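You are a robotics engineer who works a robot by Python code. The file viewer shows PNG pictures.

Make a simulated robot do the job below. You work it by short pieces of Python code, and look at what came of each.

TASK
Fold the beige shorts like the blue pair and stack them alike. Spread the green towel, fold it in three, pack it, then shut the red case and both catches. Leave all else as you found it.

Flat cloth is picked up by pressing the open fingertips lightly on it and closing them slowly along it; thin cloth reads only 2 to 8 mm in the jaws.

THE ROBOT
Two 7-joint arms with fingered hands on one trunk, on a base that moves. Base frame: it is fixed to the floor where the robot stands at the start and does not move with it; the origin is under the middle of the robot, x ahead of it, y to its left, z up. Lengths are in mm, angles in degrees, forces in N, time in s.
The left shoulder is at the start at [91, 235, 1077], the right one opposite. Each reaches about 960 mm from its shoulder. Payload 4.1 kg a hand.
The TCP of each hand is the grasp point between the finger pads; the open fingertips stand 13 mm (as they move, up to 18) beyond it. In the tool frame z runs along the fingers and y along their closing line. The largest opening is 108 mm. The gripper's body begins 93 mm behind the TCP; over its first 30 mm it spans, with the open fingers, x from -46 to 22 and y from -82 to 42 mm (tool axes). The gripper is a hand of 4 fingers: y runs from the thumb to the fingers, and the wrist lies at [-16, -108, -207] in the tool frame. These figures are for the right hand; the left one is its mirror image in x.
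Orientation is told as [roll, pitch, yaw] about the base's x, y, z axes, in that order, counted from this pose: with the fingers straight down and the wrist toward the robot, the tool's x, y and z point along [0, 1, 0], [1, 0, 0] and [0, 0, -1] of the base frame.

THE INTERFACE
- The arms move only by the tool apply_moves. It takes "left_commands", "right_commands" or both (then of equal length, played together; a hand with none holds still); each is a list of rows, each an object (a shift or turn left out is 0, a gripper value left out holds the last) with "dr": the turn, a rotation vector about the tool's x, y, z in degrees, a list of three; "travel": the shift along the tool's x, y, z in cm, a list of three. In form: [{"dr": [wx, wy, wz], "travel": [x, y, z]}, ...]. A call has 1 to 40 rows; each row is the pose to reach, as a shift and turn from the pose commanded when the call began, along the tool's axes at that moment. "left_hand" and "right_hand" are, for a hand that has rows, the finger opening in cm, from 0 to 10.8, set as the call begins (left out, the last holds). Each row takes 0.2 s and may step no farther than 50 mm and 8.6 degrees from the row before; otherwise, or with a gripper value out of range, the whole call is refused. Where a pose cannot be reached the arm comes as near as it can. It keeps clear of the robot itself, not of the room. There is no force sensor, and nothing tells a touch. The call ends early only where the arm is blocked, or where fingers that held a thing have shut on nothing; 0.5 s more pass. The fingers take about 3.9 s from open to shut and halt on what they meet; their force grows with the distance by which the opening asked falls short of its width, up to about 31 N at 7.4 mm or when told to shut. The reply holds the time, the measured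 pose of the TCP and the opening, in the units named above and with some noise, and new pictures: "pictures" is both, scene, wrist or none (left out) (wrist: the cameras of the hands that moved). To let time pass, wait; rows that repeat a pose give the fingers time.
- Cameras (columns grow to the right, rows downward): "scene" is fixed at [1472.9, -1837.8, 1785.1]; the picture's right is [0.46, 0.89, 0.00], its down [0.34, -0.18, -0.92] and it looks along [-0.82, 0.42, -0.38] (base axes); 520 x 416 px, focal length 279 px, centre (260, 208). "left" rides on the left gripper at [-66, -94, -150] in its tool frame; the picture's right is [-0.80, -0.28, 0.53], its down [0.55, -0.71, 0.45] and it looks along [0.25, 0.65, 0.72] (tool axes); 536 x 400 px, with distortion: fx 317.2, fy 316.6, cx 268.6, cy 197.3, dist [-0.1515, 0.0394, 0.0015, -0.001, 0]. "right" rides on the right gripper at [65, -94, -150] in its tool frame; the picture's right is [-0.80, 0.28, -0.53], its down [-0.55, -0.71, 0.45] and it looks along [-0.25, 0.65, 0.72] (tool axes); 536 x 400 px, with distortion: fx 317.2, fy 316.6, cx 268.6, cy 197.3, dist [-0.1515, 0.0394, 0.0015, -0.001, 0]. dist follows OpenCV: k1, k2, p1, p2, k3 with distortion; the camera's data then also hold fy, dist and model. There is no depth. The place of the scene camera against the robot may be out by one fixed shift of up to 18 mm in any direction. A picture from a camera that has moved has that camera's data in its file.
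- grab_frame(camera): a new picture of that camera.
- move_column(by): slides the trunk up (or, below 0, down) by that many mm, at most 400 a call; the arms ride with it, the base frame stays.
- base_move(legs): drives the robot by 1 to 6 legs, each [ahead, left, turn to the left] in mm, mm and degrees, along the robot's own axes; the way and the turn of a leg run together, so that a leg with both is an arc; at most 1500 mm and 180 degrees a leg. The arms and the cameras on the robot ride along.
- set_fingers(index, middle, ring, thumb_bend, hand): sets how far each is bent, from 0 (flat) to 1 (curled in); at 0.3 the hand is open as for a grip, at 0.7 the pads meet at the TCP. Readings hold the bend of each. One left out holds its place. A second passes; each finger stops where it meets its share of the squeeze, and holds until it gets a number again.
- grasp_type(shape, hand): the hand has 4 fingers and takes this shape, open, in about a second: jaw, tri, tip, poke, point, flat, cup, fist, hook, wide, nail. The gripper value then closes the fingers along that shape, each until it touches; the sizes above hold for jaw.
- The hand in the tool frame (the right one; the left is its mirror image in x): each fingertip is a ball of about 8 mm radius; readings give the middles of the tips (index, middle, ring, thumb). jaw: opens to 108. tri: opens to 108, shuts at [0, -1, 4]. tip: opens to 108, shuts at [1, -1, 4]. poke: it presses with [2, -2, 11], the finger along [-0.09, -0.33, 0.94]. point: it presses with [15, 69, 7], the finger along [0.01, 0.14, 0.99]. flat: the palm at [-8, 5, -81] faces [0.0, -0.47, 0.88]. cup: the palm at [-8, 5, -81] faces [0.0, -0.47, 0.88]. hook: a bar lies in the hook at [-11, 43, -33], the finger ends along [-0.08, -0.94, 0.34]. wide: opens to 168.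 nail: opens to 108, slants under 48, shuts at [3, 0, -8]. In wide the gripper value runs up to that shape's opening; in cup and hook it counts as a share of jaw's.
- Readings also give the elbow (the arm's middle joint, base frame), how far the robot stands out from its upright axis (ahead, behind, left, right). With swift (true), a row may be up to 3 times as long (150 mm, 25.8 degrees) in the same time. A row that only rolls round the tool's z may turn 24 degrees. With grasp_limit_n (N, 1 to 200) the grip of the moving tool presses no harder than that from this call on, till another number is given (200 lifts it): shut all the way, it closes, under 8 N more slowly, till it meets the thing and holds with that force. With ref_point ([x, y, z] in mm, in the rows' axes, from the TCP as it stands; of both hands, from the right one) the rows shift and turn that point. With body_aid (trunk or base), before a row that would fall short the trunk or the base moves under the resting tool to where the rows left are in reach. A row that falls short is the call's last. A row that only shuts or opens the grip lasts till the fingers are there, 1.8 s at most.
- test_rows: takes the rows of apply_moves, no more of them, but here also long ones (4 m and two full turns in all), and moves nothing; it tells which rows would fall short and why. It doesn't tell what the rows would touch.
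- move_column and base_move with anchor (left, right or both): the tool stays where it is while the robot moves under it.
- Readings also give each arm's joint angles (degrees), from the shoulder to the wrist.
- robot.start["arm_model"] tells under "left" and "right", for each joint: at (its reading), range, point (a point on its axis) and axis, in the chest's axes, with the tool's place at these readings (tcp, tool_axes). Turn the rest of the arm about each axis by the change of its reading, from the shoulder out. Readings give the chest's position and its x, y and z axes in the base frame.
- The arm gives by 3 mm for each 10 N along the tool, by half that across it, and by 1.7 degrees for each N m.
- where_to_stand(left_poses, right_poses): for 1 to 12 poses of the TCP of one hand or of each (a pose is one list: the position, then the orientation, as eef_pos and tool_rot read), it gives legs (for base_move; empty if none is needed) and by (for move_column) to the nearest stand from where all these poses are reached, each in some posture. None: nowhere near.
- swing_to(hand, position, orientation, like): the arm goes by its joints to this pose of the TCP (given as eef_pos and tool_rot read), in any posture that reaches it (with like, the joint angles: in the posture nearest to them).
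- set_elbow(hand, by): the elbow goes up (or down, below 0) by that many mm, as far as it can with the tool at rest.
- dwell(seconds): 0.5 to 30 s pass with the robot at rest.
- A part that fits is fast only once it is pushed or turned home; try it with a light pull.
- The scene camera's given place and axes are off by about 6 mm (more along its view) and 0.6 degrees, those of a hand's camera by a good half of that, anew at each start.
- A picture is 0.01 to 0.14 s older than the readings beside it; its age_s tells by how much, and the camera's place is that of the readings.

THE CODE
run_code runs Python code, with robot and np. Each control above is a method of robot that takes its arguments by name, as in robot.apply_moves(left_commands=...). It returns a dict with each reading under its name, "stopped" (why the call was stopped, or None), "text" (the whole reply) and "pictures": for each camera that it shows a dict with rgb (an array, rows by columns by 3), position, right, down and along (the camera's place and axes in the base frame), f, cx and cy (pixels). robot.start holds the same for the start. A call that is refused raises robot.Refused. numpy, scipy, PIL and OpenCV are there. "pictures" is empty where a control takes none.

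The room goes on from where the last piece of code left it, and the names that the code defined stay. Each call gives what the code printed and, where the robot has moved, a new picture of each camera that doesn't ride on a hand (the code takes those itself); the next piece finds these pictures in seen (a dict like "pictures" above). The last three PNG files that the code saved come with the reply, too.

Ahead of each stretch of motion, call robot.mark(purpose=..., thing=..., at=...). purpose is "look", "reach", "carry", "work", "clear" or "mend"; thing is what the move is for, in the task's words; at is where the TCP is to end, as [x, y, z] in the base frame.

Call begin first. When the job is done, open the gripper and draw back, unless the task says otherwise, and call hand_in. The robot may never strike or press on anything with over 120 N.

Request:
begin()

```text
The code runs in /workdir/runs/start0.
time: 0.0
left_eef_pos: [599.6, 145.6, 1006.4]
left_tool_rot: [0.0, 0.0, 0.1]
left_opening: 107.6
left_shape: jaw
left_bend: [0.3, 0.3, 0.3, 0.3]
left_fingertips: [[-9.4, 61.1, 4.1], [10.1, 61.1, 4.1], [27.7, 62.0, -0.3], [7.6, -60.9, 1.6]]
left_joint angles: [73.5, 55.4, -46.5, 128.6, 63.1, -102.5, 79.0]
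left_elbow: [399.0, 464.0, 1076.0]
right_eef_pos: [486.0, -358.2, 1023.5]
right_tool_rot: [0.0, 0.0, 0.1]
right_opening: 108.0
right_shape: jaw
right_bend: [0.3, 0.3, 0.3, 0.3]
right_fingertips: [[9.8, 60.6, 3.6], [-10.1, 61.9, 3.9], [-27.3, 62.7, 0.1], [-7.0, -61.1, 2.3]]
right_joint angles: [36.7, 89.8, -2.9, 119.0, -95.5, 87.8, -140.8]
right_elbow: [178.1, -608.0, 1104.0]
trunk travel left (down, up): [-569.0, 371.0]
robot x, y, heading: [-0.2, -3.9, 0.1]
stands out: [680.0, 290.0, 540.0, 680.0]
chest position: [3.7, -1.0, 1062.1]
chest axes: [[1.0, 0.0, -0.0035], [0.0, 1.0, 0.0009], [0.0035, -0.0009, 1.0]]
at 0 s; pictures: scene
```

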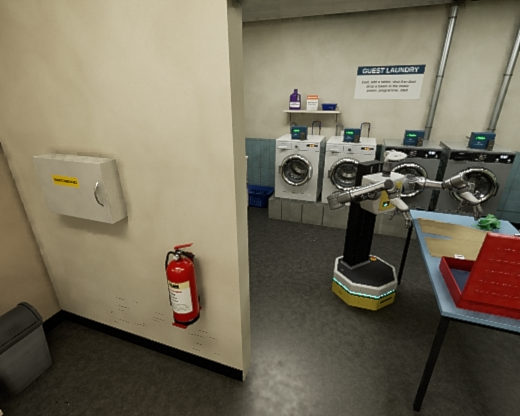

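```python
from PIL import Image
import cv2, json
print({k:(v if k not in('pictures','arm_model') else None) for k,v in robot.start.items()})
print(robot.start['arm_model'])
def save(p,name,s=2):
    im=Image.fromarray(np.asarray(p['rgb']).astype(np.uint8))
    im=im.resize((im.width*s,im.height*s),Image.LANCZOS); im.save(name)
P={}
for c in ['scene','left','right']:
    r=robot.grab_frame(camera=c)
    P[c]=r['pictures'][c]
    print({k:v for k,v in P[c].items() if k!='rgb'})
    save(P[c],c+'.png')
```

```text
{'stopped': None, 'text': 'time: 0.0\nleft_eef_pos: [599.6, 145.6, 1006.4]\nleft_tool_rot: [0.0, 0.0, 0.1]\nleft_opening: 107.6\nleft_shape: jaw\nleft_bend: [0.3, 0.3, 0.3, 0.3]\nleft_fingertips: [[-9.4, 61.1, 4.1], [10.1, 61.1, 4.1], [27.7, 62.0, -0.3], [7.6, -60.9, 1.6]]\nleft_joint angles: [73.5, 55.4, -46.5, 128.6, 63.1, -102.5, 79.0]\nleft_elbow: [399.0, 464.0, 1076.0]\nright_eef_pos: [486.0, -358.2, 1023.5]\nright_tool_rot: [0.0, 0.0, 0.1]\nright_opening: 108.0\nright_shape: jaw\nright_bend: [0.3, 0.3, 0.3, 0.3]\nright_fingertips: [[9.8, 60.6, 3.6], [-10.1, 61.9, 3.9], [-27.3, 62.7, 0.1], [-7.0, -61.1, 2.3]]\nright_joint angles: [36.7, 89.8, -2.9, 119.0, -95.5, 87.8, -140.8]\nright_elbow: [178.1, -608.0, 1104.0]\ntrunk travel left (down, up): [-569.0, 371.0]\nrobot x, y, heading: [-0.2, -3.9, 0.1]\nstands out: [680.0, 290.0, 540.0, 680.0]\nchest position: [3.7, -1.0, 1062.1]\nchest axes: [[1.0, 0.0, -0.0035], [0.0, 1.0, 0.0009], [0.0035, -0.0009, 1.0]]', 'time': 0.0, 'left_eef_pos': [599.6, 145.6, 1006.4], 'left_tool_rot': [0.0, 0.0, 0.1], 'left_opening': 107.6, 'left_shape': 'jaw', 'left_bend': [0.3, 0.3, 0.3, 0.3], 'left_fingertips': [[-9.4, 61.1, 4.1], [10.1, 61.1, 4.1], [27.7, 62.0, -0.3], [7.6, -60.9, 1.6]], 'left_joint angles': [73.5, 55.4, -46.5, 128.6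, 63.1, -102.5, 79.0], 'left_elbow': [399.0, 464.0, 1076.0], 'right_eef_pos': [486.0, -358.2, 1023.5], 'right_tool_rot': [0.0, 0.0, 0.1], 'right_opening': 108.0, 'right_shape': 'jaw', 'right_bend': [0.3, 0.3, 0.3, 0.3], 'right_fingertips': [[9.8, 60.6, 3.6], [-10.1, 61.9, 3.9], [-27.3, 62.7, 0.1], [-7.0, -61.1, 2.3]], 'right_joint angles': [36.7, 89.8, -2.9, 119.0, -95.5, 87.8, -140.8], 'right_elbow': [178.1, -608.0, 1104.0], 'trunk travel left (down, up)': [-569.0, 371.0], 'robot x, y, heading': [-0.2, -3.9, 0.1], 'stands out': [680.0, 290.0, 540.0, 680.0], 'chest position': [3.7, -1.0, 1062.1], 'chest axes': [[1.0, 0.0, -0.0035], [0.0, 1.0, 0.0009], [0.0035, -0.0009, 1.0]], 'pictures': None, 'arm_model': None}
{'left': {'at': [73.5, 55.38, -46.46, 128.59, 63.1, -102.55, 79.02], 'range': [[-66.0, 170.0], [-23.0, 147.0], [-147.0, 147.0], [2.0, 144.0], [-164.0, 164.0], [-115.0, 115.0], [-172.0, 172.0]], 'point': [[66.3, 166.6, 0.4], [87.1, 235.6, 15.3], [173.6, 311.1, 12.0], [395.3, 464.9, 15.2], [428.1, 366.1, 51.5], [482.8, 163.6, 154.7], [516.2, 163.6, 111.0]], 'axis': [[0.001, -0.9556, -0.2946], [0.2808, -0.2825, 0.9173], [-0.7537, -0.6566, 0.0285], [0.2058, -0.2769, -0.9386], [-0.0177, 0.9579, -0.2865], [-0.7795, -0.1927, -0.5961], [-0.6074, -0.0005, 0.7944]], 'slides': [False, False, False, False, False, False, False], 'tcp': [592.5, 147.4, -51.5], 'tool_axes': [[-0.0021, 1.0, -0.001], [1.0, 0.0021, 0.007], [0.007, -0.001, -1.0]]}, 'right': {'at': [36.71, 89.81, -2.91, 118.98, -95.54, 87.76, -140.75], 'range': [[-66.0, 170.0], [-23.0, 147.0], [-147.0, 147.0], [2.0, 144.0], [-164.0, 164.0], [-115.0, 115.0], [-172.0, 172.0]], 'point': [[66.3, -164.7, 0.7], [79.2, -237.0, 4.9], [99.7, -349.8, 11.2], [173.6, -607.5, 42.7], [258.6, -564.9, 98.6], [368.9, -372.3, 171.9],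 [402.4, -372.4, 128.2]], 'axis': [[-0.001, -0.9551, 0.2964], [-0.7997, -0.1772, -0.5737], [0.1784, -0.9824, 0.0548], [-0.532, -0.0495, 0.8453], [0.6377, 0.6334, 0.4384], [-0.5031, 0.7734, -0.3856], [0.6077, -0.0006, -0.7941]], 'slides': [False, False, False, False, False, False, False], 'tcp': [478.7, -356.3, -34.3], 'tool_axes': [[-0.0009, 1.0, -0.0015], [1.0, 0.001, 0.0074], [0.0074, -0.0015, -1.0]]}}
{'position': array([ 1472.9, -1837.8,  1785.1]), 'right': array([0.458 , 0.8889, 0.    ]), 'down': array([ 0.34  , -0.1752, -0.924 ]), 'along': array([-0.8214,  0.4232, -0.3824]), 'f': 279.3, 'cx': 260.0, 'cy': 208.0, 'age_s': 0.045}
{'position': array([ 505.4,   79.6, 1156.7]), 'right': array([-0.2806, -0.7974, -0.5342]), 'down': array([-0.7065,  0.5484, -0.4474]), 'along': array([ 0.6496,  0.2519, -0.7173]), 'f': 317.2, 'cx': 268.6, 'cy': 197.3, 'fy': 316.6, 'dist': array([-0.1515,  0.0394,  0.0015, -0.001 ,  0.    ]), 'model': 'radial', 'age_s': 0.044}
{'position': array([ 392.3, -293.1, 1172.2]), 'right': array([ 0.2831, -0.7982,  0.5318]), 'down': array([-0.7045, -0.5492, -0.4495]), 'along': array([ 0.6508, -0.2474, -0.7178]), 'f': 317.2, 'cx': 268.6, 'cy': 197.3, 'fy': 316.6, 'dist': array([-0.1515,  0.0394,  0.0015, -0.001 ,  0.    ]), 'model': 'radial', 'age_s': 0.026}
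at 0 s; pictures: scene.png, left.png, right.png
```

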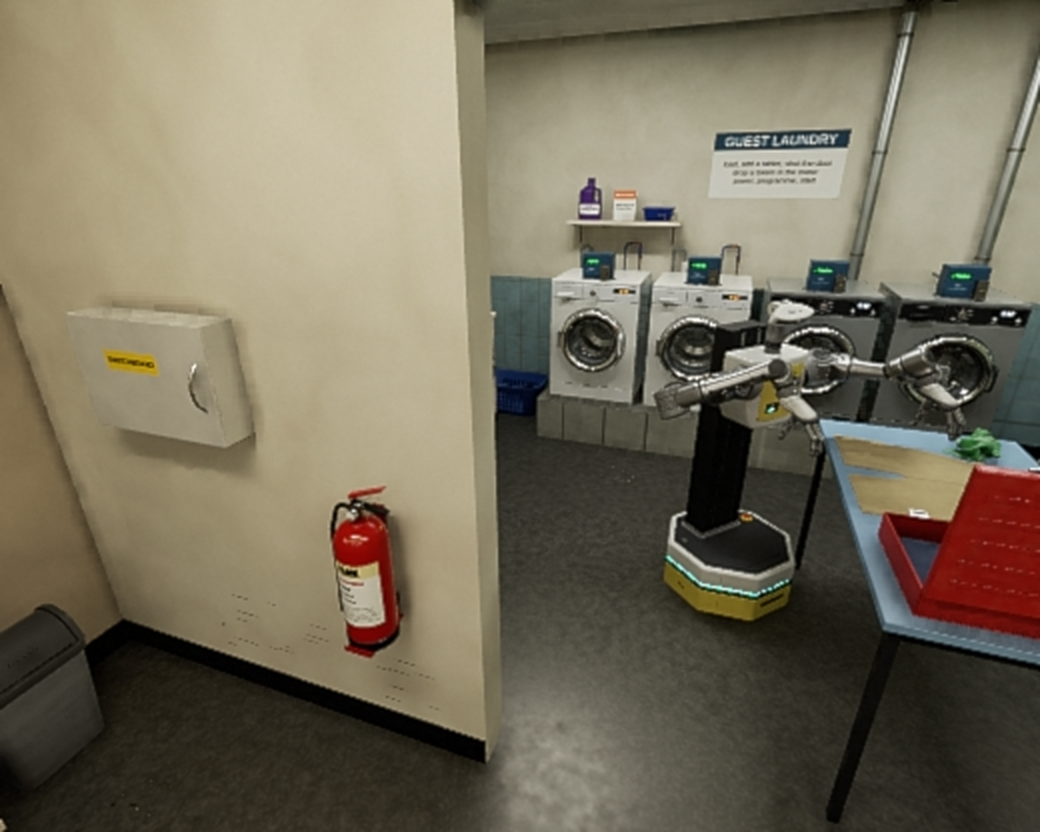

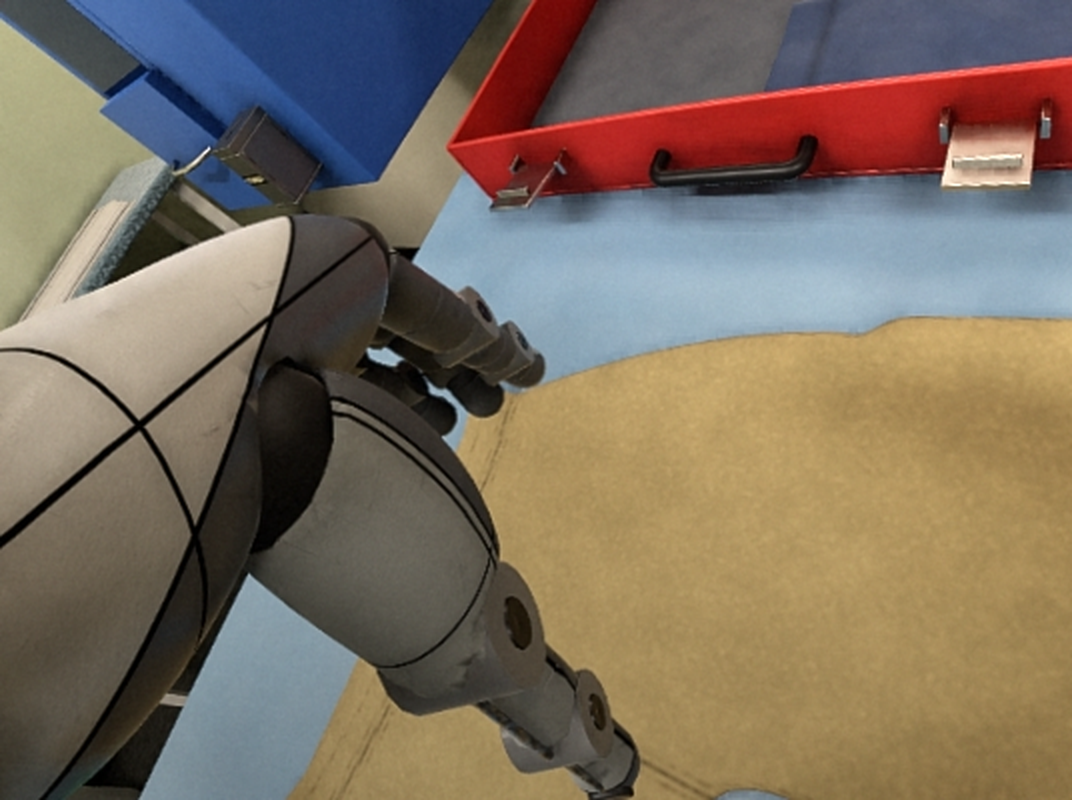

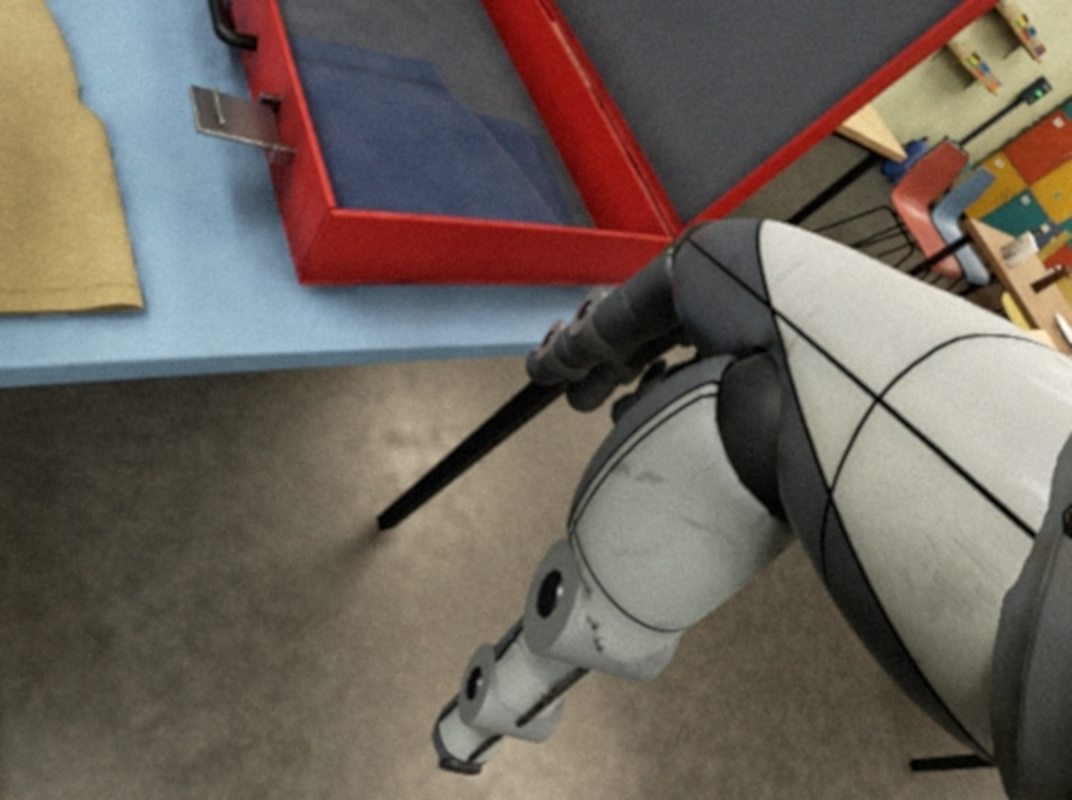

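```python
from scipy.spatial.transform import Rotation as Rot
def camK(p):
    K=np.array([[p['f'],0,p['cx']],[0,p.get('fy',p['f']),p['cy']],[0,0,1.]])
    d=np.array(p.get('dist',np.zeros(5)),float)
    R=np.array([p['right'],p['down'],p['along']],float)
    U,S,Vt=np.linalg.svd(R); R=U@Vt
    return K,d,R,np.array(p['position'],float)
def ray(p,u,v):
    K,d,R,c=camK(p)
    n=cv2.undistortPointsIter(np.array([[[u,v]]],float),K,d,None,None,(3,50,1e-9))[0,0]
    r=R.T@np.array([n[0],n[1],1.]); return c,r/np.linalg.norm(r)
def onz(p,u,v,z):
    c,r=ray(p,u,v); return c+r*(z-c[2])/r[2]
def proj(p,X):
    K,d,R,c=camK(p); X=np.atleast_2d(np.array(X,float))
    Y=(X-c)@R.T
    z=Y[:,2]; x=Y[:,0]/z; y=Y[:,1]/z; r2=x*x+y*y
    k=1+d[0]*r2+d[1]*r2*r2
    xd=x*k+2*d[2]*x*y+d[3]*(r2+2*x*x); yd=y*k+d[2]*(r2+2*y*y)+2*d[3]*x*y
    uv=np.stack([K[0,0]*xd+K[0,2],K[1,1]*yd+K[1,2]],1)
    uv[(z<=1)|(r2>3)]=-1e4
    return uv
def tri(obs):
    A=np.zeros((3,3));b=np.zeros(3);rs=[]
    for p,u,v in obs:
        c,r=ray(p,u,v);M=np.eye(3)-np.outer(r,r);A+=M;b+=M@c;rs.append((c,M))
    X=np.linalg.solve(A,b)
    return X,[float(np.linalg.norm(M@(X-c))) for c,M in rs]
def crop(p,box,name,s=5,grid=20):
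    from PIL import ImageDraw
    im=Image.fromarray(np.asarray(p['rgb']).astype(np.uint8)).crop(box)
    im=im.resize((im.width*s,im.height*s),Image.BICUBIC)
    dr=ImageDraw.Draw(im)
    if grid:
        for u in range((box[0]//grid+1)*grid,box[2],grid):
            x=(u-box[0]+.5)*s; dr.line([(x,0),(x,8)],fill='yellow'); dr.text((x+2,8),str(u),fill='yellow')
        for v in range((box[1]//grid+1)*grid,box[3],grid):
            y=(v-box[1]+.5)*s; dr.line([(0,y),(8,y)],fill='yellow'); dr.text((10,y-4),str(v),fill='yellow')
    im.save(name)
crop(P['scene'],(380,160,520,360),'a.png',s=6)
# shared points
for nm,o in {'case near right top corner':[(P['right'],166,104),(P['scene'],441.5,257)]}.items():
    print(nm,tri(o))
```

```text
case near right top corner (array([ 696.98348171, -218.90400553,  874.54882776]), [1.904964705005313, 1.9049647050051994])
at 0 s; pictures: a.png
```

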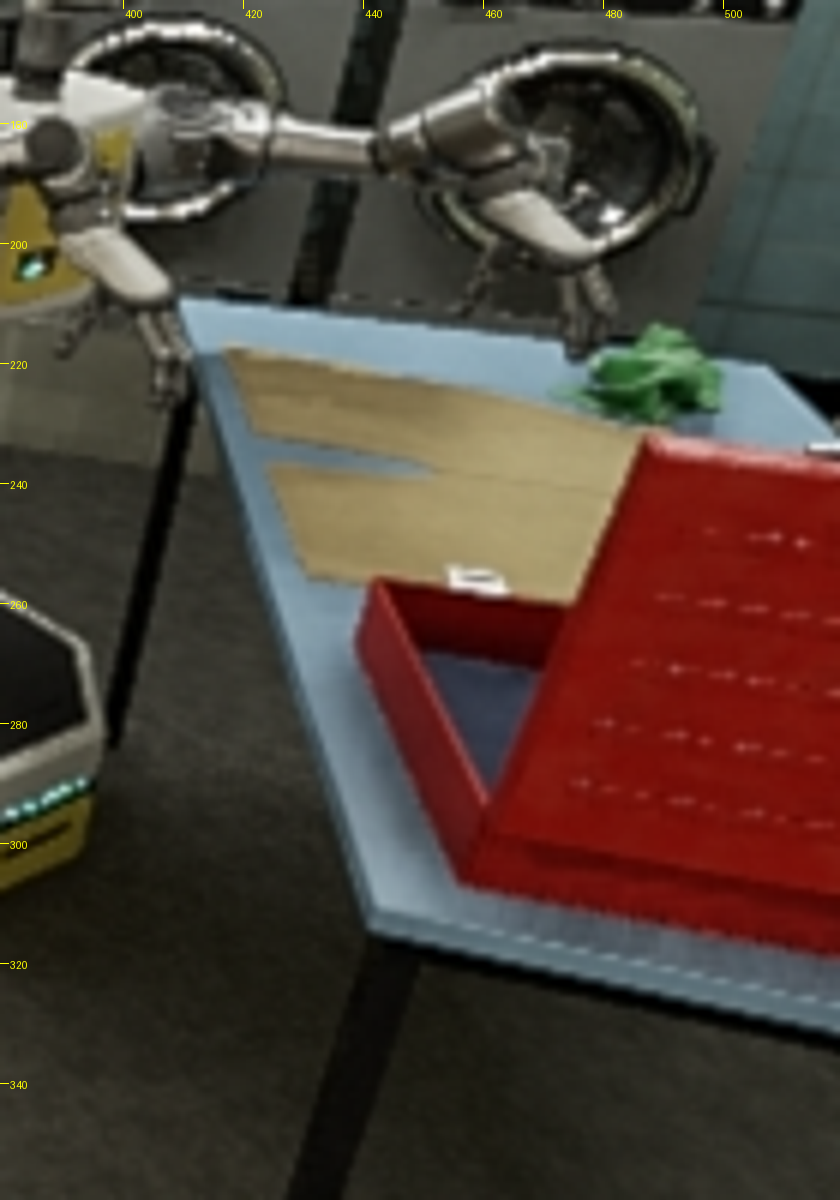

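```python
for nm,o in {'case top corner':[(P['right'],166,104),(P['scene'],441.7,255.7)],
 'case bot corner':[(P['right'],150,141),(P['scene'],438.7,266)],
 'shorts corner':[(P['right'],72,153),(P['scene'],430.5,255.5)],
 'case hinge top':[(P['right'],340,117),(P['scene'],460.5,293.5)],
 'latchR tip':[(P['right'],96,43),(P['left'],471,93)],
 'latchR tip2':[(P['right'],97.5,65),(P['left'],515,93)],
 'shorts notch':[(P['right'],40,50),(P['left'],432,167)],
 }.items():
    print(nm,tri(o))
def ortho(p,z,xr,yr,res=2.,frame=None):
    # top view: image up = +x, image left = +y  (in optional frame (origin, angle))
    xs=np.arange(xr[1],xr[0],-res); ys=np.arange(yr[1],yr[0],-res)
    XX,YY=np.meshgrid(xs,ys,indexing='ij')
    if frame is not None:
        o,a=frame; a=np.radians(a)
        XX,YY=o[0]+XX*np.cos(a)-YY*np.sin(a),o[1]+XX*np.sin(a)+YY*np.cos(a)
    uv=proj(p,np.stack([XX.ravel(),YY.ravel(),np.full(XX.size,z)],1)).astype(np.float32)
    return cv2.remap(np.asarray(p['rgb']).astype(np.uint8),uv[:,0].reshape(XX.shape),uv[:,1].reshape(XX.shape),cv2.INTER_CUBIC)
def gridim(im,xr,yr,res,step=100):
    from PIL import ImageDraw
    im=Image.fromarray(im).convert('RGBA'); ov=Image.new('RGBA',im.size,(0,0,0,0)); dr=ImageDraw.Draw(ov)
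    for x in range(int(np.ceil(xr[0]/step))*step,int(xr[1])+1,step):
        r=(xr[1]-x)/res; dr.line([(0,r),(im.width,r)],fill=(255,255,255,70)); dr.text((2,r),'x%d'%x,fill=(255,255,0,255))
    for y in range(int(np.ceil(yr[0]/step))*step,int(yr[1])+1,step):
        c=(yr[1]-y)/res; dr.line([(c,0),(c,im.height)],fill=(255,255,255,70)); dr.text((c+2,2),'y%d'%y,fill=(255,255,0,255))
    return Image.alpha_composite(im,ov).convert('RGB')
xr=(0,1700);yr=(-900,1100)
for c in P: gridim(ortho(P[c],790,xr,yr,2),xr,yr,2).save('o_'+c+'.png')
```

```text
case top corner (array([ 693.90168505, -218.46270917,  880.40080479]), [4.412790447041183, 4.41279044704114])
case bot corner (array([ 691.75649863, -218.88204237,  805.92786588]), [6.6579521080647615, 6.657952108064759])
shorts corner (array([ 600.92341213, -159.76641801,  813.36287928]), [4.964826850958432, 4.964826850958467])
case hinge top (array([ 943.71767388, -468.83495858,  879.43266043]), [1.867213862466226, 1.8672138624662131])
latchR tip (array([738.6855115 , -84.6090528 , 851.54524789]), [0.15171705468003646, 0.15171705467982102])
latchR tip2 (array([ 704.72815705, -113.45102415,  852.46074022]), [0.20822688313831886, 0.2082268831380929])
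shorts notch (array([721.71028942,  -8.83122618, 792.29561039]), [0.15488629446129767, 0.15488629446143504])
at 0 s; pictures: o_scene.png, o_left.png, o_right.png
```

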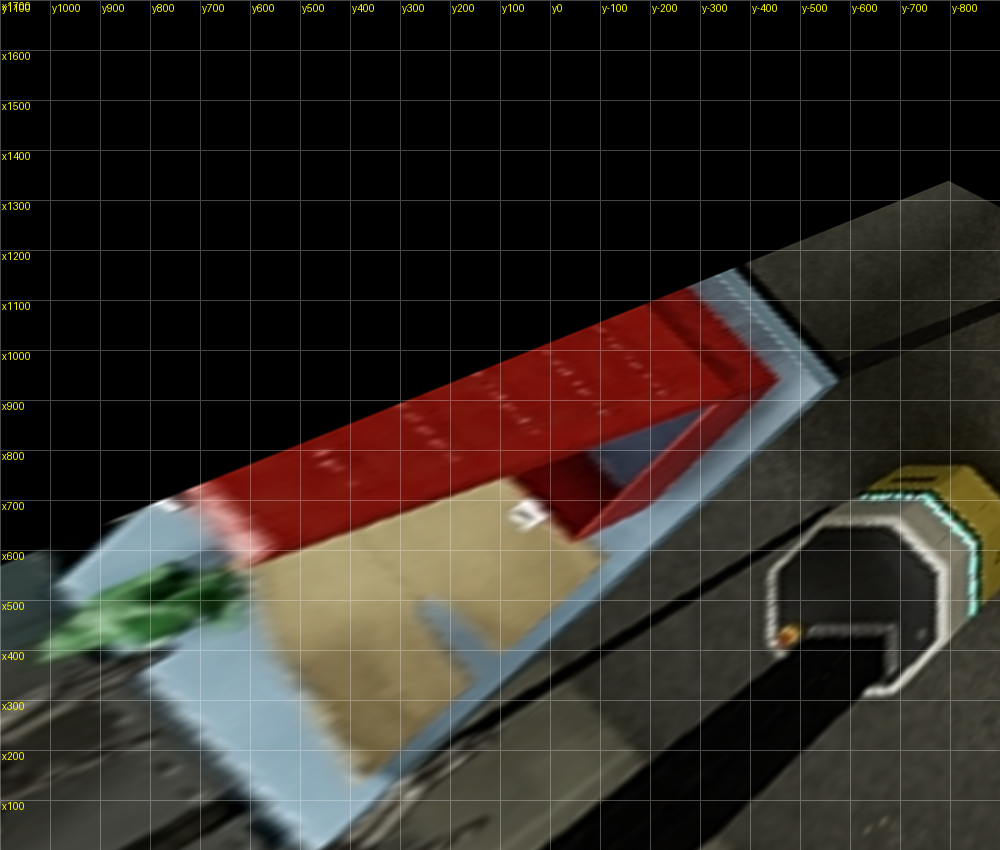

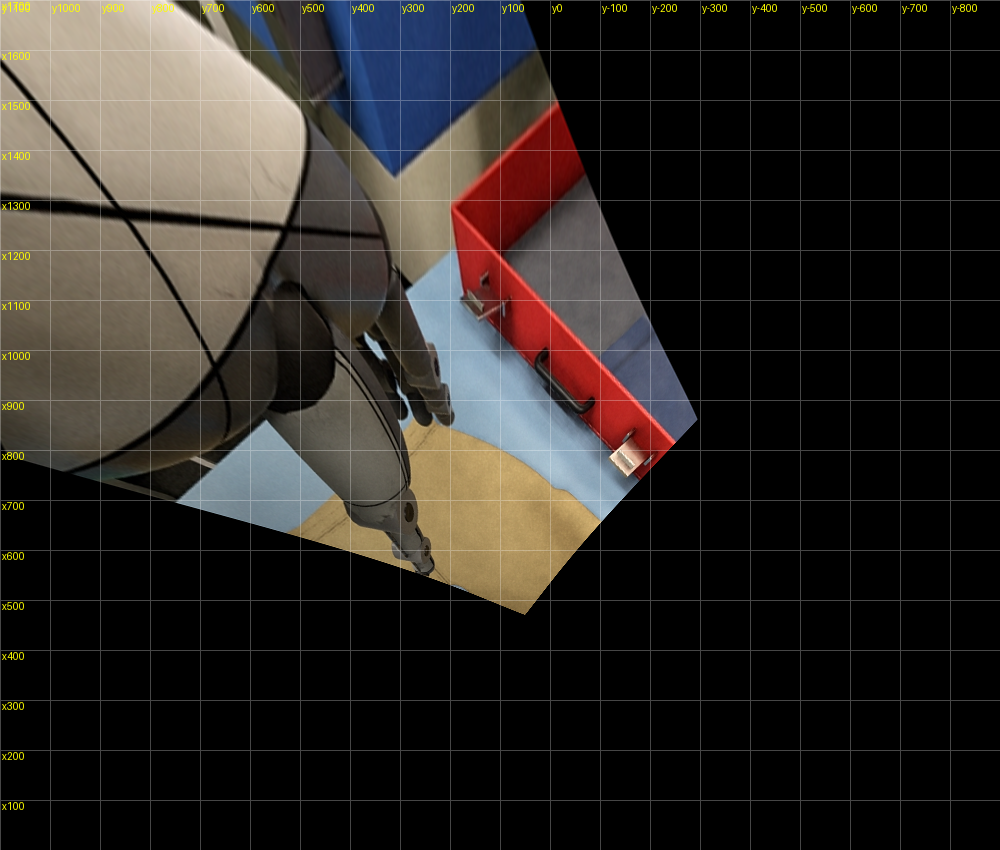

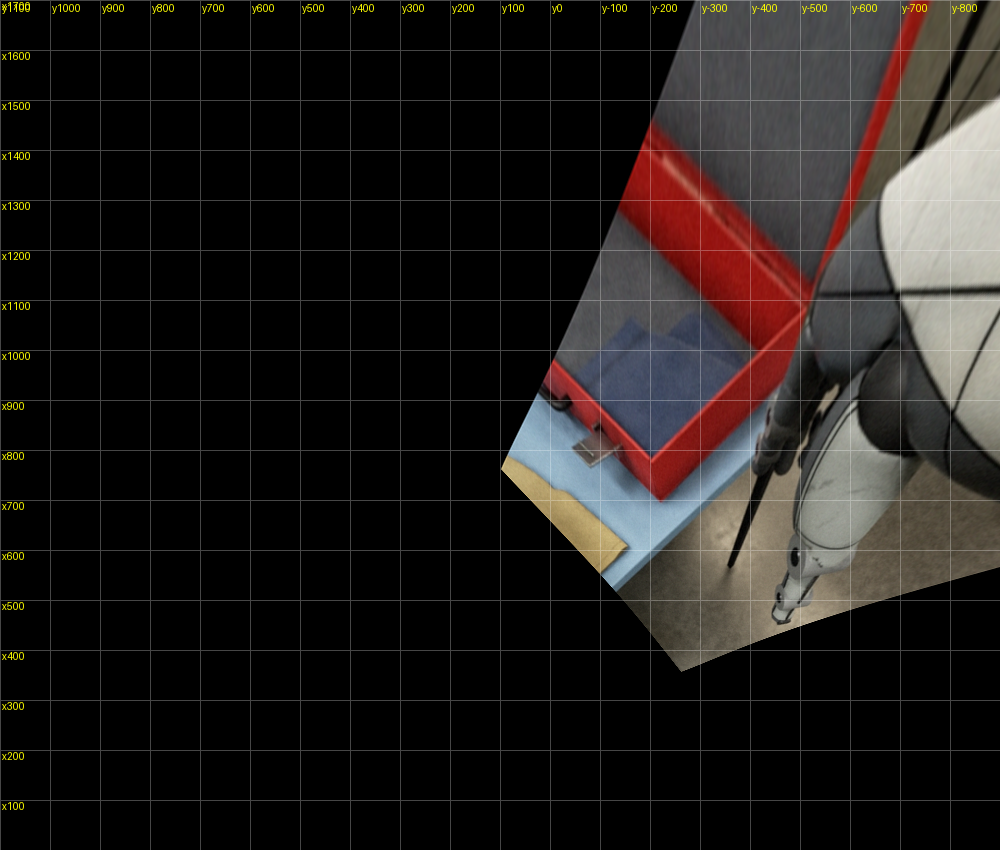

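```python
xr=(150,1200);yr=(-1200,500)
for c in P: gridim(ortho(P[c],795,xr,yr,1.5,frame=((0,0),44)),xr,yr,1.5).save('o_'+c+'.png')
```

```text
at 0 s; pictures: o_scene.png, o_left.png, o_right.png
```

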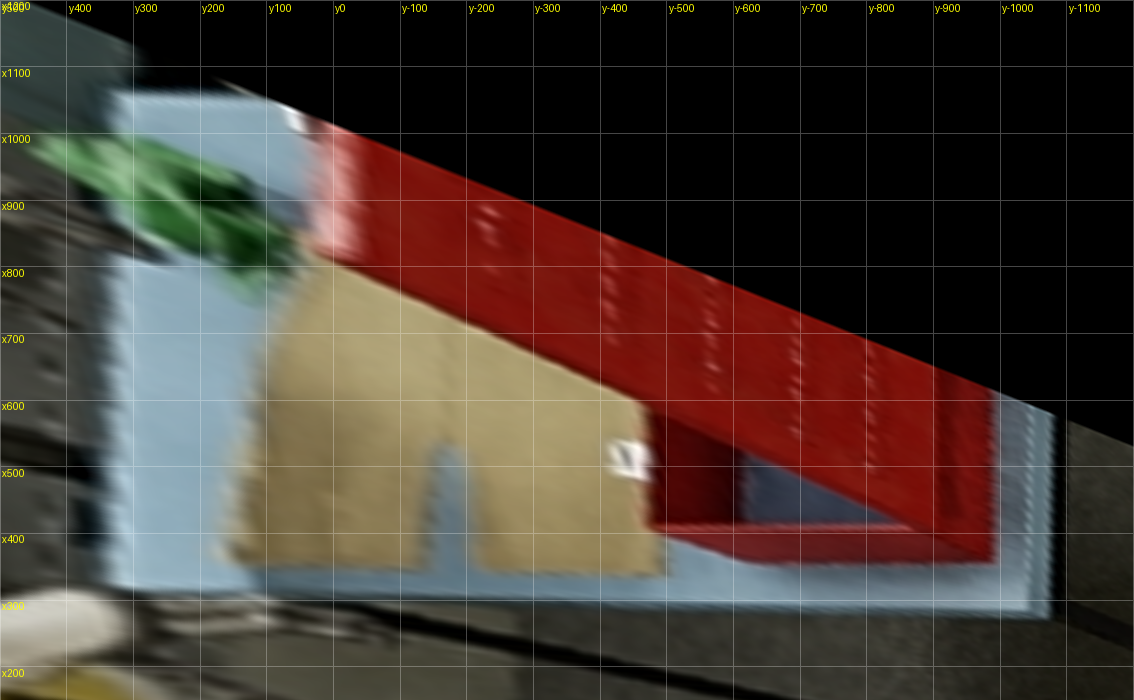

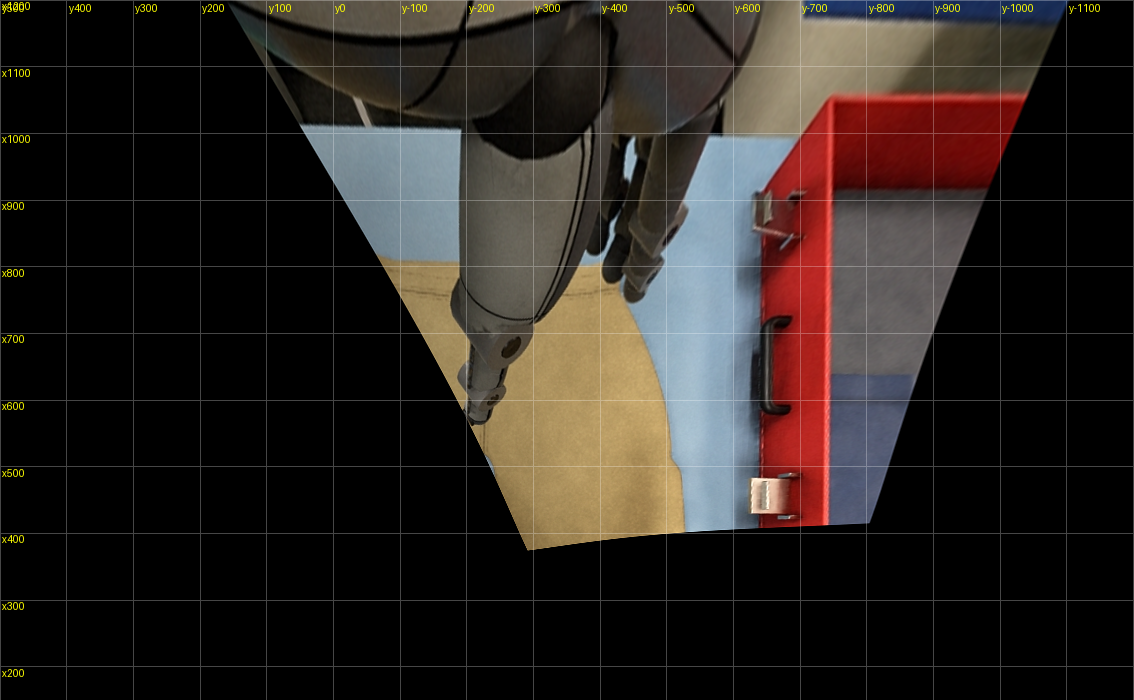

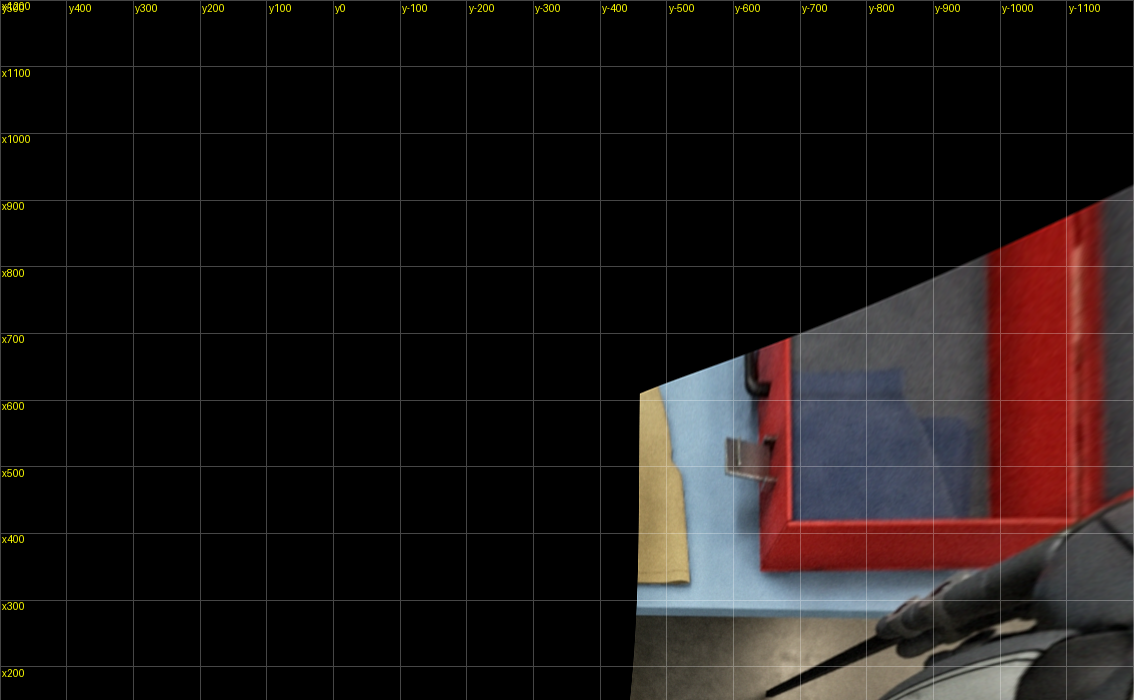

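```python
crop(P['scene'],(315,140,425,320),'a.png',s=6,grid=10)
crop(P['right'],(120,0,320,130),'b.png',s=6,grid=20)
def ony(p,u,v,y):
    c,r=ray(p,u,v); return c+r*(y-c[1])/r[1]
for uv in [(379,214),(379,180),(362,207),(362,176),(357,268),(345,262)]:
    print(uv,ony(P['scene'],*uv,-120).round())
for uv in [(394,208),(401,178)]:
    print(uv,ony(P['scene'],*uv,120).round())
for uv in [(333,287),(345,303),(372,310),(394,302)]:
    print(uv,onz(P['scene'],*uv,20).round())
import inspect
print([m for m in dir(robot) if not m.startswith('_')])
```

```text
(379, 214) [ 141. -120.  919.]
(379, 180) [  89. -120. 1178.]
(362, 207) [ -31. -120.  915.]
(362, 176) [ -77. -120. 1166.]
(357, 268) [  15. -120.  348.]
(345, 262) [-131. -120.  324.]
(394, 208) [ 87. 120. 904.]
(401, 178) [  96.  120. 1163.]
(333, 287) [-187. -176.   20.]
(345, 303) [  38. -231.   20.]
(372, 310) [214. -83.  20.]
(394, 302) [233. 175.  20.]
['Refused', 'start']
at 0 s; pictures: a.png, b.png
```

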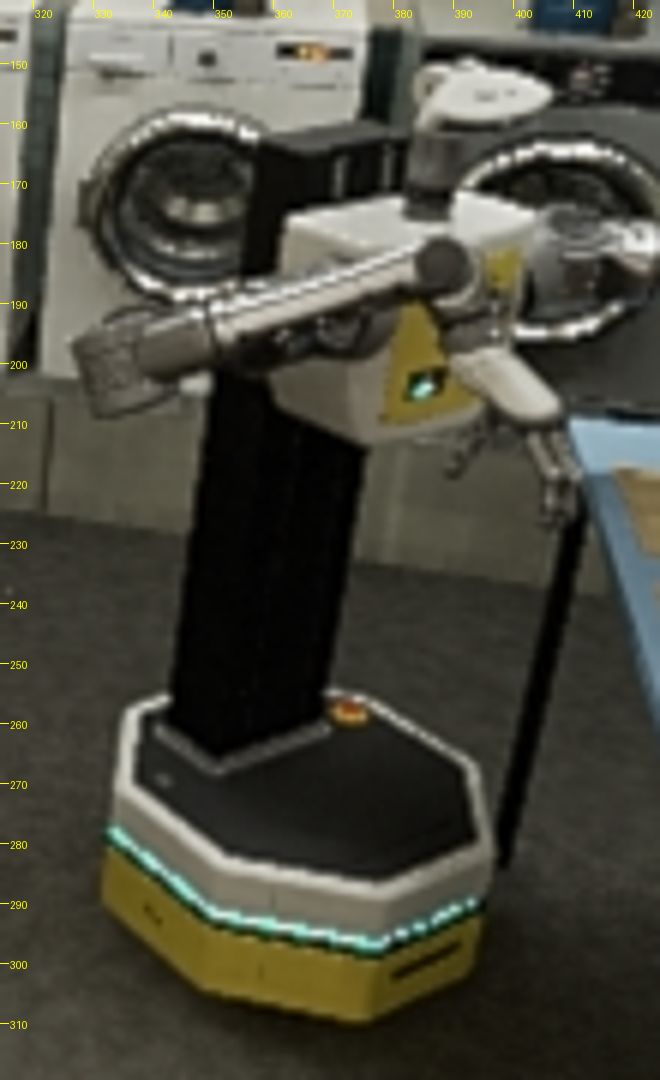

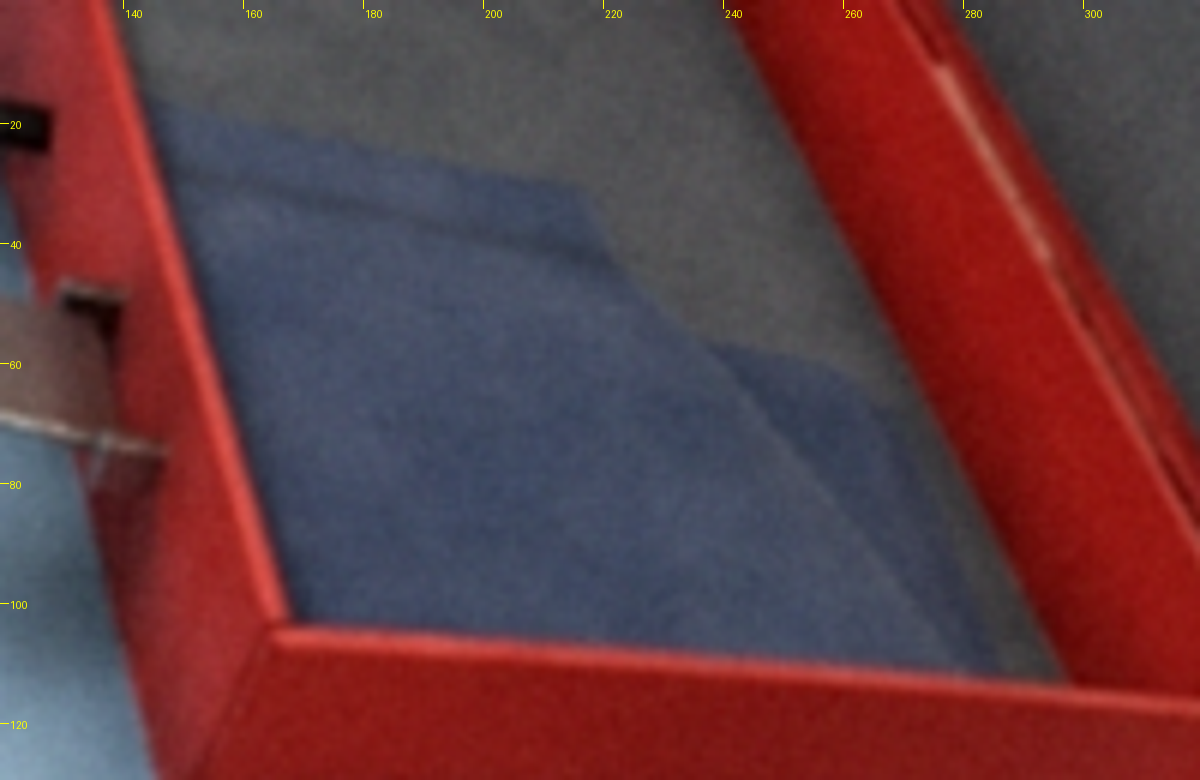

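```python
from scipy.spatial.transform import Slerp
from scipy.interpolate import PchipInterpolator, CubicSpline
TH=43.0
RT=Rot.from_euler('z',TH,degrees=True).as_matrix()
R0=np.array([[0,1,0],[1,0,0],[0,0,-1.]]).T
def t2b(p): return RT@np.array(p,float)
def b2t(p): return RT.T@np.array(p,float)
def rpy2R(rpy): return Rot.from_euler('xyz',rpy,degrees=True).as_matrix()@R0
def R2rpy(R): return Rot.from_matrix(R@R0.T).as_euler('xyz',degrees=True)
def ori(yaw=0,pitch=0,roll=0):
    # orientation in table frame; pitch<0: fingers point forward
    return rpy2R([roll,pitch,yaw])
LAST={'r':robot.start}
CMD={}
def meas(h,r=None):
    r=r or LAST['r']
    return b2t(r[h+'_eef_pos']),RT.T@rpy2R(r[h+'_tool_rot'])
def sync(*hs):
    for h in hs or('left','right'): CMD[h]=meas(h)
sync()
def show(r=None):
    r=r or LAST['r']
    for h in('left','right'):
        p,R=meas(h,r)
        print(h,p.round(1),R2rpy(R).round(1),'open',r[h+'_opening'],'cmd',CMD[h][0].round(1),'q',np.round(r[h+'_joint angles']).astype(int).tolist(),'elb',b2t(r[h+'_elbow']).round())
    b=r['robot x, y, heading']
    print('base',b2t([b[0],b[1],0])[:2].round(),round(b[2]-TH,1),'chest z',r['chest position'][2],'t',r['time'],'stopped',r['stopped'])
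def mark(purpose,thing,at):
    robot.mark(purpose=purpose,thing=thing,at=[float(x) for x in t2b(at).round()])
def rows_from(h,poses):
    p0,Ra=CMD[h]; out=[]
    for p,R in poses:
        out.append({'travel':[float(x) for x in Ra.T@(np.array(p,float)-p0)/10],'dr':[float(x) for x in Rot.from_matrix(Ra.T@R).as_rotvec(degrees=True)]})
    return out
def dense(h,wps,start=None,n=60,smooth=True):
    st=start or CMD[h]
    ps=[np.array(st[0],float)];Rs=[st[1]]
    for w in wps:
        if isinstance(w,tuple) and len(w)==2: ps.append(np.array(w[0],float));Rs.append(w[1] if w[1] is not None else Rs[-1])
        else: ps.append(np.array(w,float));Rs.append(Rs[-1])
    return np.array(ps),Rs
def plan(left=None,right=None,step=40.,astep=7.,smooth=True,minrows=1,start=None):
    W={h:dense(h,w,start=(start or {}).get(h)) for h,w in(('left',left),('right',right)) if w is not None}
    n=len(next(iter(W.values()))[0]); assert all(len(v[0])==n for v in W.values())
    seg=np.full(n-1,1e-3)
    for ps,Rs in W.values():
        for i in range(n-1):
            seg[i]=max(seg[i],np.linalg.norm(ps[i+1]-ps[i])/step,np.degrees(Rot.from_matrix(Rs[i].T@Rs[i+1]).magnitude())/astep)
    t=np.r_[0,np.cumsum(seg)]; tt=np.linspace(0,t[-1],1500)
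    F={};cost=np.zeros(len(tt)-1)
    for h,(ps,Rs) in W.items():
        f=PchipInterpolator(t,ps) if smooth and n>2 else (lambda x,ps=ps:np.stack([np.interp(x,t,ps[:,k]) for k in range(3)],-1))
        s=Slerp(t,Rot.from_matrix(np.array(Rs))); F[h]=(f,s)
        pp=f(tt); rr=s(tt)
        cost=np.maximum(cost,np.maximum(np.linalg.norm(np.diff(pp,axis=0),axis=1)/step,np.degrees((rr[:-1].inv()*rr[1:]).magnitude())/astep))
    c=np.r_[0,np.cumsum(cost+1e-9)]; N=max(minrows,int(np.ceil(c[-1]-1e-3)))
    ts=np.clip(np.interp(np.linspace(0,c[-1],N+1)[1:],c,tt),0,t[-1])
    return {h:list(zip(f(ts),s(ts).as_matrix())) for h,(f,s) in F.items()}
def test(pl,verbose=True):
    kw={}
    for h,ps in pl.items():
        if len(ps)>40: ps=[ps[i] for i in np.unique(np.linspace(0,len(ps)-1,40).round().astype(int))]
        kw[h+'_commands']=rows_from(h,ps)
    r=robot.test_rows(**kw)
    if verbose: print(r['text'])
    return r
def run(pl,lh=None,rh=None,pictures=None,**extra):
    N=len(next(iter(pl.values())));r=None
    for i in range(0,N,40):
        kw={h+'_commands':rows_from(h,ps[i:i+40]) for h,ps in pl.items()}
        if lh is not None and i==0: kw['left_hand']=lh
        if rh is not None and i==0: kw['right_hand']=rh
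        if pictures and i+40>=N: kw['pictures']=pictures
        r=robot.apply_moves(**kw,**extra); LAST['r']=r
        for h,ps in pl.items(): CMD[h]=ps[i:i+40][-1]
        tx=r['text']
        bad=r['stopped'] or any(np.linalg.norm(meas(h)[0]-CMD[h][0])>15 for h in pl)
        if bad:
            print('!!! STOP/SHORT',tx); 
            break
    return r
def go(left=None,right=None,lh=None,rh=None,step=40.,astep=7.,smooth=True,minrows=1,**kw):
    return run(plan(left,right,step,astep,smooth,minrows),lh,rh,**kw)
def pic(c):
    p=robot.grab_frame(camera=c)['pictures'][c]
    return totab(p)
def totab(p):
    q=dict(p)
    for k in('position','right','down','along'): q[k]=b2t(p[k])
    return q
PT={c:totab(P[c]) for c in P}
# camera in tool frame
CAMT={}
for h in('left','right'):
    p,R=meas(h); K,d,Rc,c=camK(PT[h]); CAMT[h]=(R.T@(c-p),Rc@R)
    print(h,CAMT[h][0].round(1),CAMT[h][1].round(3))
def fakecam(h,p,R):
    q={k:v for k,v in PT[h].items() if k!='rgb'}
    q['position']=np.array(p,float)+R@CAMT[h][0]; Rc=CAMT[h][1]@R.T
    q['right'],q['down'],q['along']=Rc; return q
HM=np.zeros((400,536),np.uint8)
cv2.fillPoly(HM,[np.array([(0,165),(140,105),(185,108),(240,142),(275,180),(265,200),(235,220),(275,310),(322,375),(322,400),(280,400),(250,370),(185,350),(125,295),(40,400),(0,400)])],1)
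HMASK={'left':HM,'right':HM[:,::-1].copy()}
def visible(h,p,R,pts,m=8):
    uv=proj(fakecam(h,p,R),pts)
    ok=(uv[:,0]>m)&(uv[:,0]<536-m)&(uv[:,1]>m)&(uv[:,1]<400-m)
    ii=np.clip(uv.round().astype(int),0,[535,399])
    return ok&(HMASK[h][ii[:,1],ii[:,0]]==0)
# ---- arm model
AM=robot.start['arm_model']
def fk(h,q):
    m=AM[h]; R=np.eye(3); t=np.zeros(3); pts=[];axs=[]
    for i in range(7):
        a=np.array(m['axis'][i]);a=a/np.linalg.norm(a);pt=np.array(m['point'][i])
        pts.append(R@pt+t);axs.append(R@a)
        Ri=Rot.from_rotvec(a*np.radians(q[i]-m['at'][i])).as_matrix()
        t=R@(pt-Ri@pt)+t; R=R@Ri
    return R@np.array(m['tcp'])+t,R@np.array(m['tool_axes']).T,np.array(pts),np.array(axs)
def ik(h,p,R,q0,it=60):
    q=np.array(q0,float);rg=np.array(AM[h]['range'])
    for k in range(it):
        pp,RR,pts,axs=fk(h,q)
        e=np.r_[(p-pp)/300,Rot.from_matrix(R@RR.T).as_rotvec()]
        if np.linalg.norm(e)<1e-3: break
        J=np.r_[np.cross(axs,pp-pts).T/300,axs.T]
        mid=rg.mean(1);half=(rg[:,1]-rg[:,0])/2
        w=np.clip(1.02-((q-mid)/half)**8,0.02,1)
        Jw=J*w
        dq=w*(Jw.T@np.linalg.solve(Jw@Jw.T+2e-3*np.eye(6),e))
        dq*=min(1,0.35/max(1e-9,np.abs(dq).max()))
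        q=np.clip(q+np.degrees(dq),rg[:,0]+2,rg[:,1]-2)
    return q,np.linalg.norm(e[:3])*300,np.degrees(np.linalg.norm(e[3:])),pts
import itertools
blue=np.array([(u,v,805) for u in np.linspace(350,680,7) for v in np.linspace(-650,-980,7)])
res=[]
for U,V,z,yaw,pit in itertools.product(range(300,600,50),range(-850,-600,50),(1050,1100,1150),range(-90,11,15),(0,10,20)):
    R=ori(yaw,pit);c=fakecam('right',(U,V,z),R)['position']
    if c[0]<360 or c[1]>-660: continue
    res.append((visible('right',(U,V,z),R,blue).mean(),U,V,z,yaw,pit))
res.sort(key=lambda r:(-r[0],r[3]+abs(r[4])*.5+r[5]-r[2]*.3));print(res[:12])
sh=np.array([(u,v,795) for u in np.linspace(320,820,7) for v in np.linspace(130,-540,7)]+[(u,v,800) for u in (800,950) for v in(50,200)])
res=[]
for U,V,z,yaw,pit in itertools.product(range(350,700,50),range(-100,300,50),(1100,1200,1300),range(-60,41,15),(0,10,20)):
    R=ori(yaw,pit)
    res.append((visible('left',(U,V,z),R,sh).mean(),U,V,z,yaw,pit))
res.sort(key=lambda r:(-r[0],r[3]+abs(r[4])*.5+r[5]));print(res[:12])
for z in(1100,1200): print([r for r in res if r[3]==z][:5])
```

```text
left [ -65.8  -94.3 -150.3] [[-0.797 -0.282  0.534]
 [ 0.55  -0.706  0.447]
 [ 0.251  0.65   0.717]]
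right [  65.3  -93.6 -148.7] [[-0.799  0.282 -0.532]
 [-0.548 -0.705  0.449]
 [-0.249  0.65   0.718]]
[(np.float64(1.0), 400, -800, 1150, -45, 10), (np.float64(1.0), 350, -800, 1150, -45, 20), (np.float64(1.0), 400, -850, 1150, -30, 20), (np.float64(1.0), 350, -850, 1150, -45, 20), (np.float64(1.0), 400, -850, 1150, -45, 20), (np.float64(0.9795918367346939), 400, -800, 1100, -45, 10), (np.float64(0.9795918367346939), 400, -800, 1150, -30, 10), (np.float64(0.9795918367346939), 400, -700, 1150, -90, 20), (np.float64(0.9795918367346939), 400, -850, 1150, -30, 10), (np.float64(0.9795918367346939), 400, -800, 1150, -60, 20), (np.float64(0.9795918367346939), 450, -850, 1150, -30, 20), (np.float64(0.9795918367346939), 450, -800, 1150, -60, 20)]
[(np.float64(0.9622641509433962), 400, 200, 1300, -45, 0), (np.float64(0.9622641509433962), 400, 250, 1300, -45, 0), (np.float64(0.9622641509433962), 500, 250, 1300, -60, 0), (np.float64(0.9433962264150944), 350, 250, 1300, -45, 0), (np.float64(0.9433962264150944), 450, 200, 1300, -45, 0), (np.float64(0.9433962264150944), 450, 250, 1300, -60, 0), (np.float64(0.9433962264150944), 500, 200, 1300, -60, 0), (np.float64(0.9433962264150944), 550, 250, 1300, -60, 0), (np.float64(0.9433962264150944), 550, 150, 1300, -60, 10), (np.float64(0.9433962264150944), 600, -50, 1300, -60, 20), (np.float64(0.9245283018867925), 350, 150, 1300, -45, 0), (np.float64(0.9245283018867925), 350, 200, 1300, -45, 0)]
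[(np.float64(0.7924528301886793), 450, 100, 1100, -60, 0), (np.float64(0.7924528301886793), 500, 100, 1100, -60, 0), (np.float64(0.7735849056603774), 400, 150, 1100, -45, 0), (np.float64(0.7735849056603774), 450, 150, 1100, -60, 0), (np.float64(0.7735849056603774), 450, 200, 1100, -60, 0)]
[(np.float64(0.9056603773584906), 400, 200, 1200, -45, 0), (np.float64(0.9056603773584906), 450, 250, 1200, -60, 0), (np.float64(0.9056603773584906), 500, 150, 1200, -60, 0), (np.float64(0.8867924528301887), 400, 150, 1200, -45, 0), (np.float64(0.8867924528301887), 450, 200, 1200, -45, 0)]
at 0 s; pictures: none, as the robot has not moved
```

```python
def basepose():
    b=LAST['r']['robot x, y, heading']; return b2t([b[0],b[1],0])[:2],b[2]-TH
def drive(U,V,hd=0,**kw):
    p,h=basepose(); th=np.radians(hd-h)
    c,s=np.cos(np.radians(h)),np.sin(np.radians(h))
    d=np.array([[c,s],[-s,c]])@(np.array([U,V])-p)
    if abs(th)>1e-3:
        M=np.array([[np.sin(th),-(1-np.cos(th))],[1-np.cos(th),np.sin(th)]])/th; d=np.linalg.solve(M,d)
    r=robot.base_move(legs=[[float(d[0]),float(d[1]),float(np.degrees(th))]],**kw); LAST['r']=r; sync(); show(); return r
mark('reach','beige shorts',(620,-85,1006))
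r=drive(20,-230)
print(r['text'])
L1=pic('left');R1=pic('right');save(L1,'l.png');save(R1,'r.png')
```

```text
left [ 622.9  -78.2 1006.7] [0. 0. 0.] open 107.6 cmd [ 622.9  -78.2 1006.7] q [74, 55, -46, 129, 63, -103, 79] elb [ 423.  240. 1076.]
right [ 508.  -581.8 1024.4] [0. 0. 0.] open 108.0 cmd [ 508.  -581.8 1024.4] q [37, 90, -3, 119, -95, 88, -141] elb [ 200. -832. 1104.]
base [  27. -226.] 0.1 chest z 1062.1 t 2.4 stopped None
time: 2.4
left_eef_pos: [508.9, 367.6, 1006.7]
left_tool_rot: [0.0, 0.0, 43.0]
left_opening: 107.6
left_shape: jaw
left_bend: [0.3, 0.3, 0.3, 0.3]
left_fingertips: [[-9.4, 61.1, 4.1], [10.1, 61.1, 4.1], [27.7, 62.0, -0.3], [7.6, -60.9, 1.6]]
left_joint angles: [73.5, 55.4, -46.4, 128.7, 63.2, -102.6, 79.0]
left_elbow: [146.0, 464.0, 1076.0]
right_eef_pos: [768.3, -79.1, 1024.4]
right_tool_rot: [0.0, 0.0, 43.0]
right_opening: 108.0
right_shape: jaw
right_bend: [0.3, 0.3, 0.3, 0.3]
right_fingertips: [[9.8, 60.6, 3.6], [-10.1, 61.9, 3.9], [-27.3, 62.7, 0.1], [-7.0, -61.1, 2.3]]
right_joint angles: [36.8, 89.9, -2.9, 119.0, -95.4, 87.9, -140.7]
right_elbow: [714.0, -472.0, 1104.0]
trunk travel left (down, up): [-569.0, 371.0]
robot x, y, heading: [173.7, -147.4, 43.1]
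stands out: [680.0, 290.0, 540.0, 680.0]
chest position: [172.7, -145.5, 1062.1]
chest axes: [[0.7324, 0.6808, -0.0029], [-0.6809, 0.7324, 0.0006], [0.0025, 0.0016, 1.0]]
at 2 s; pictures: scene, l.png, r.png
```

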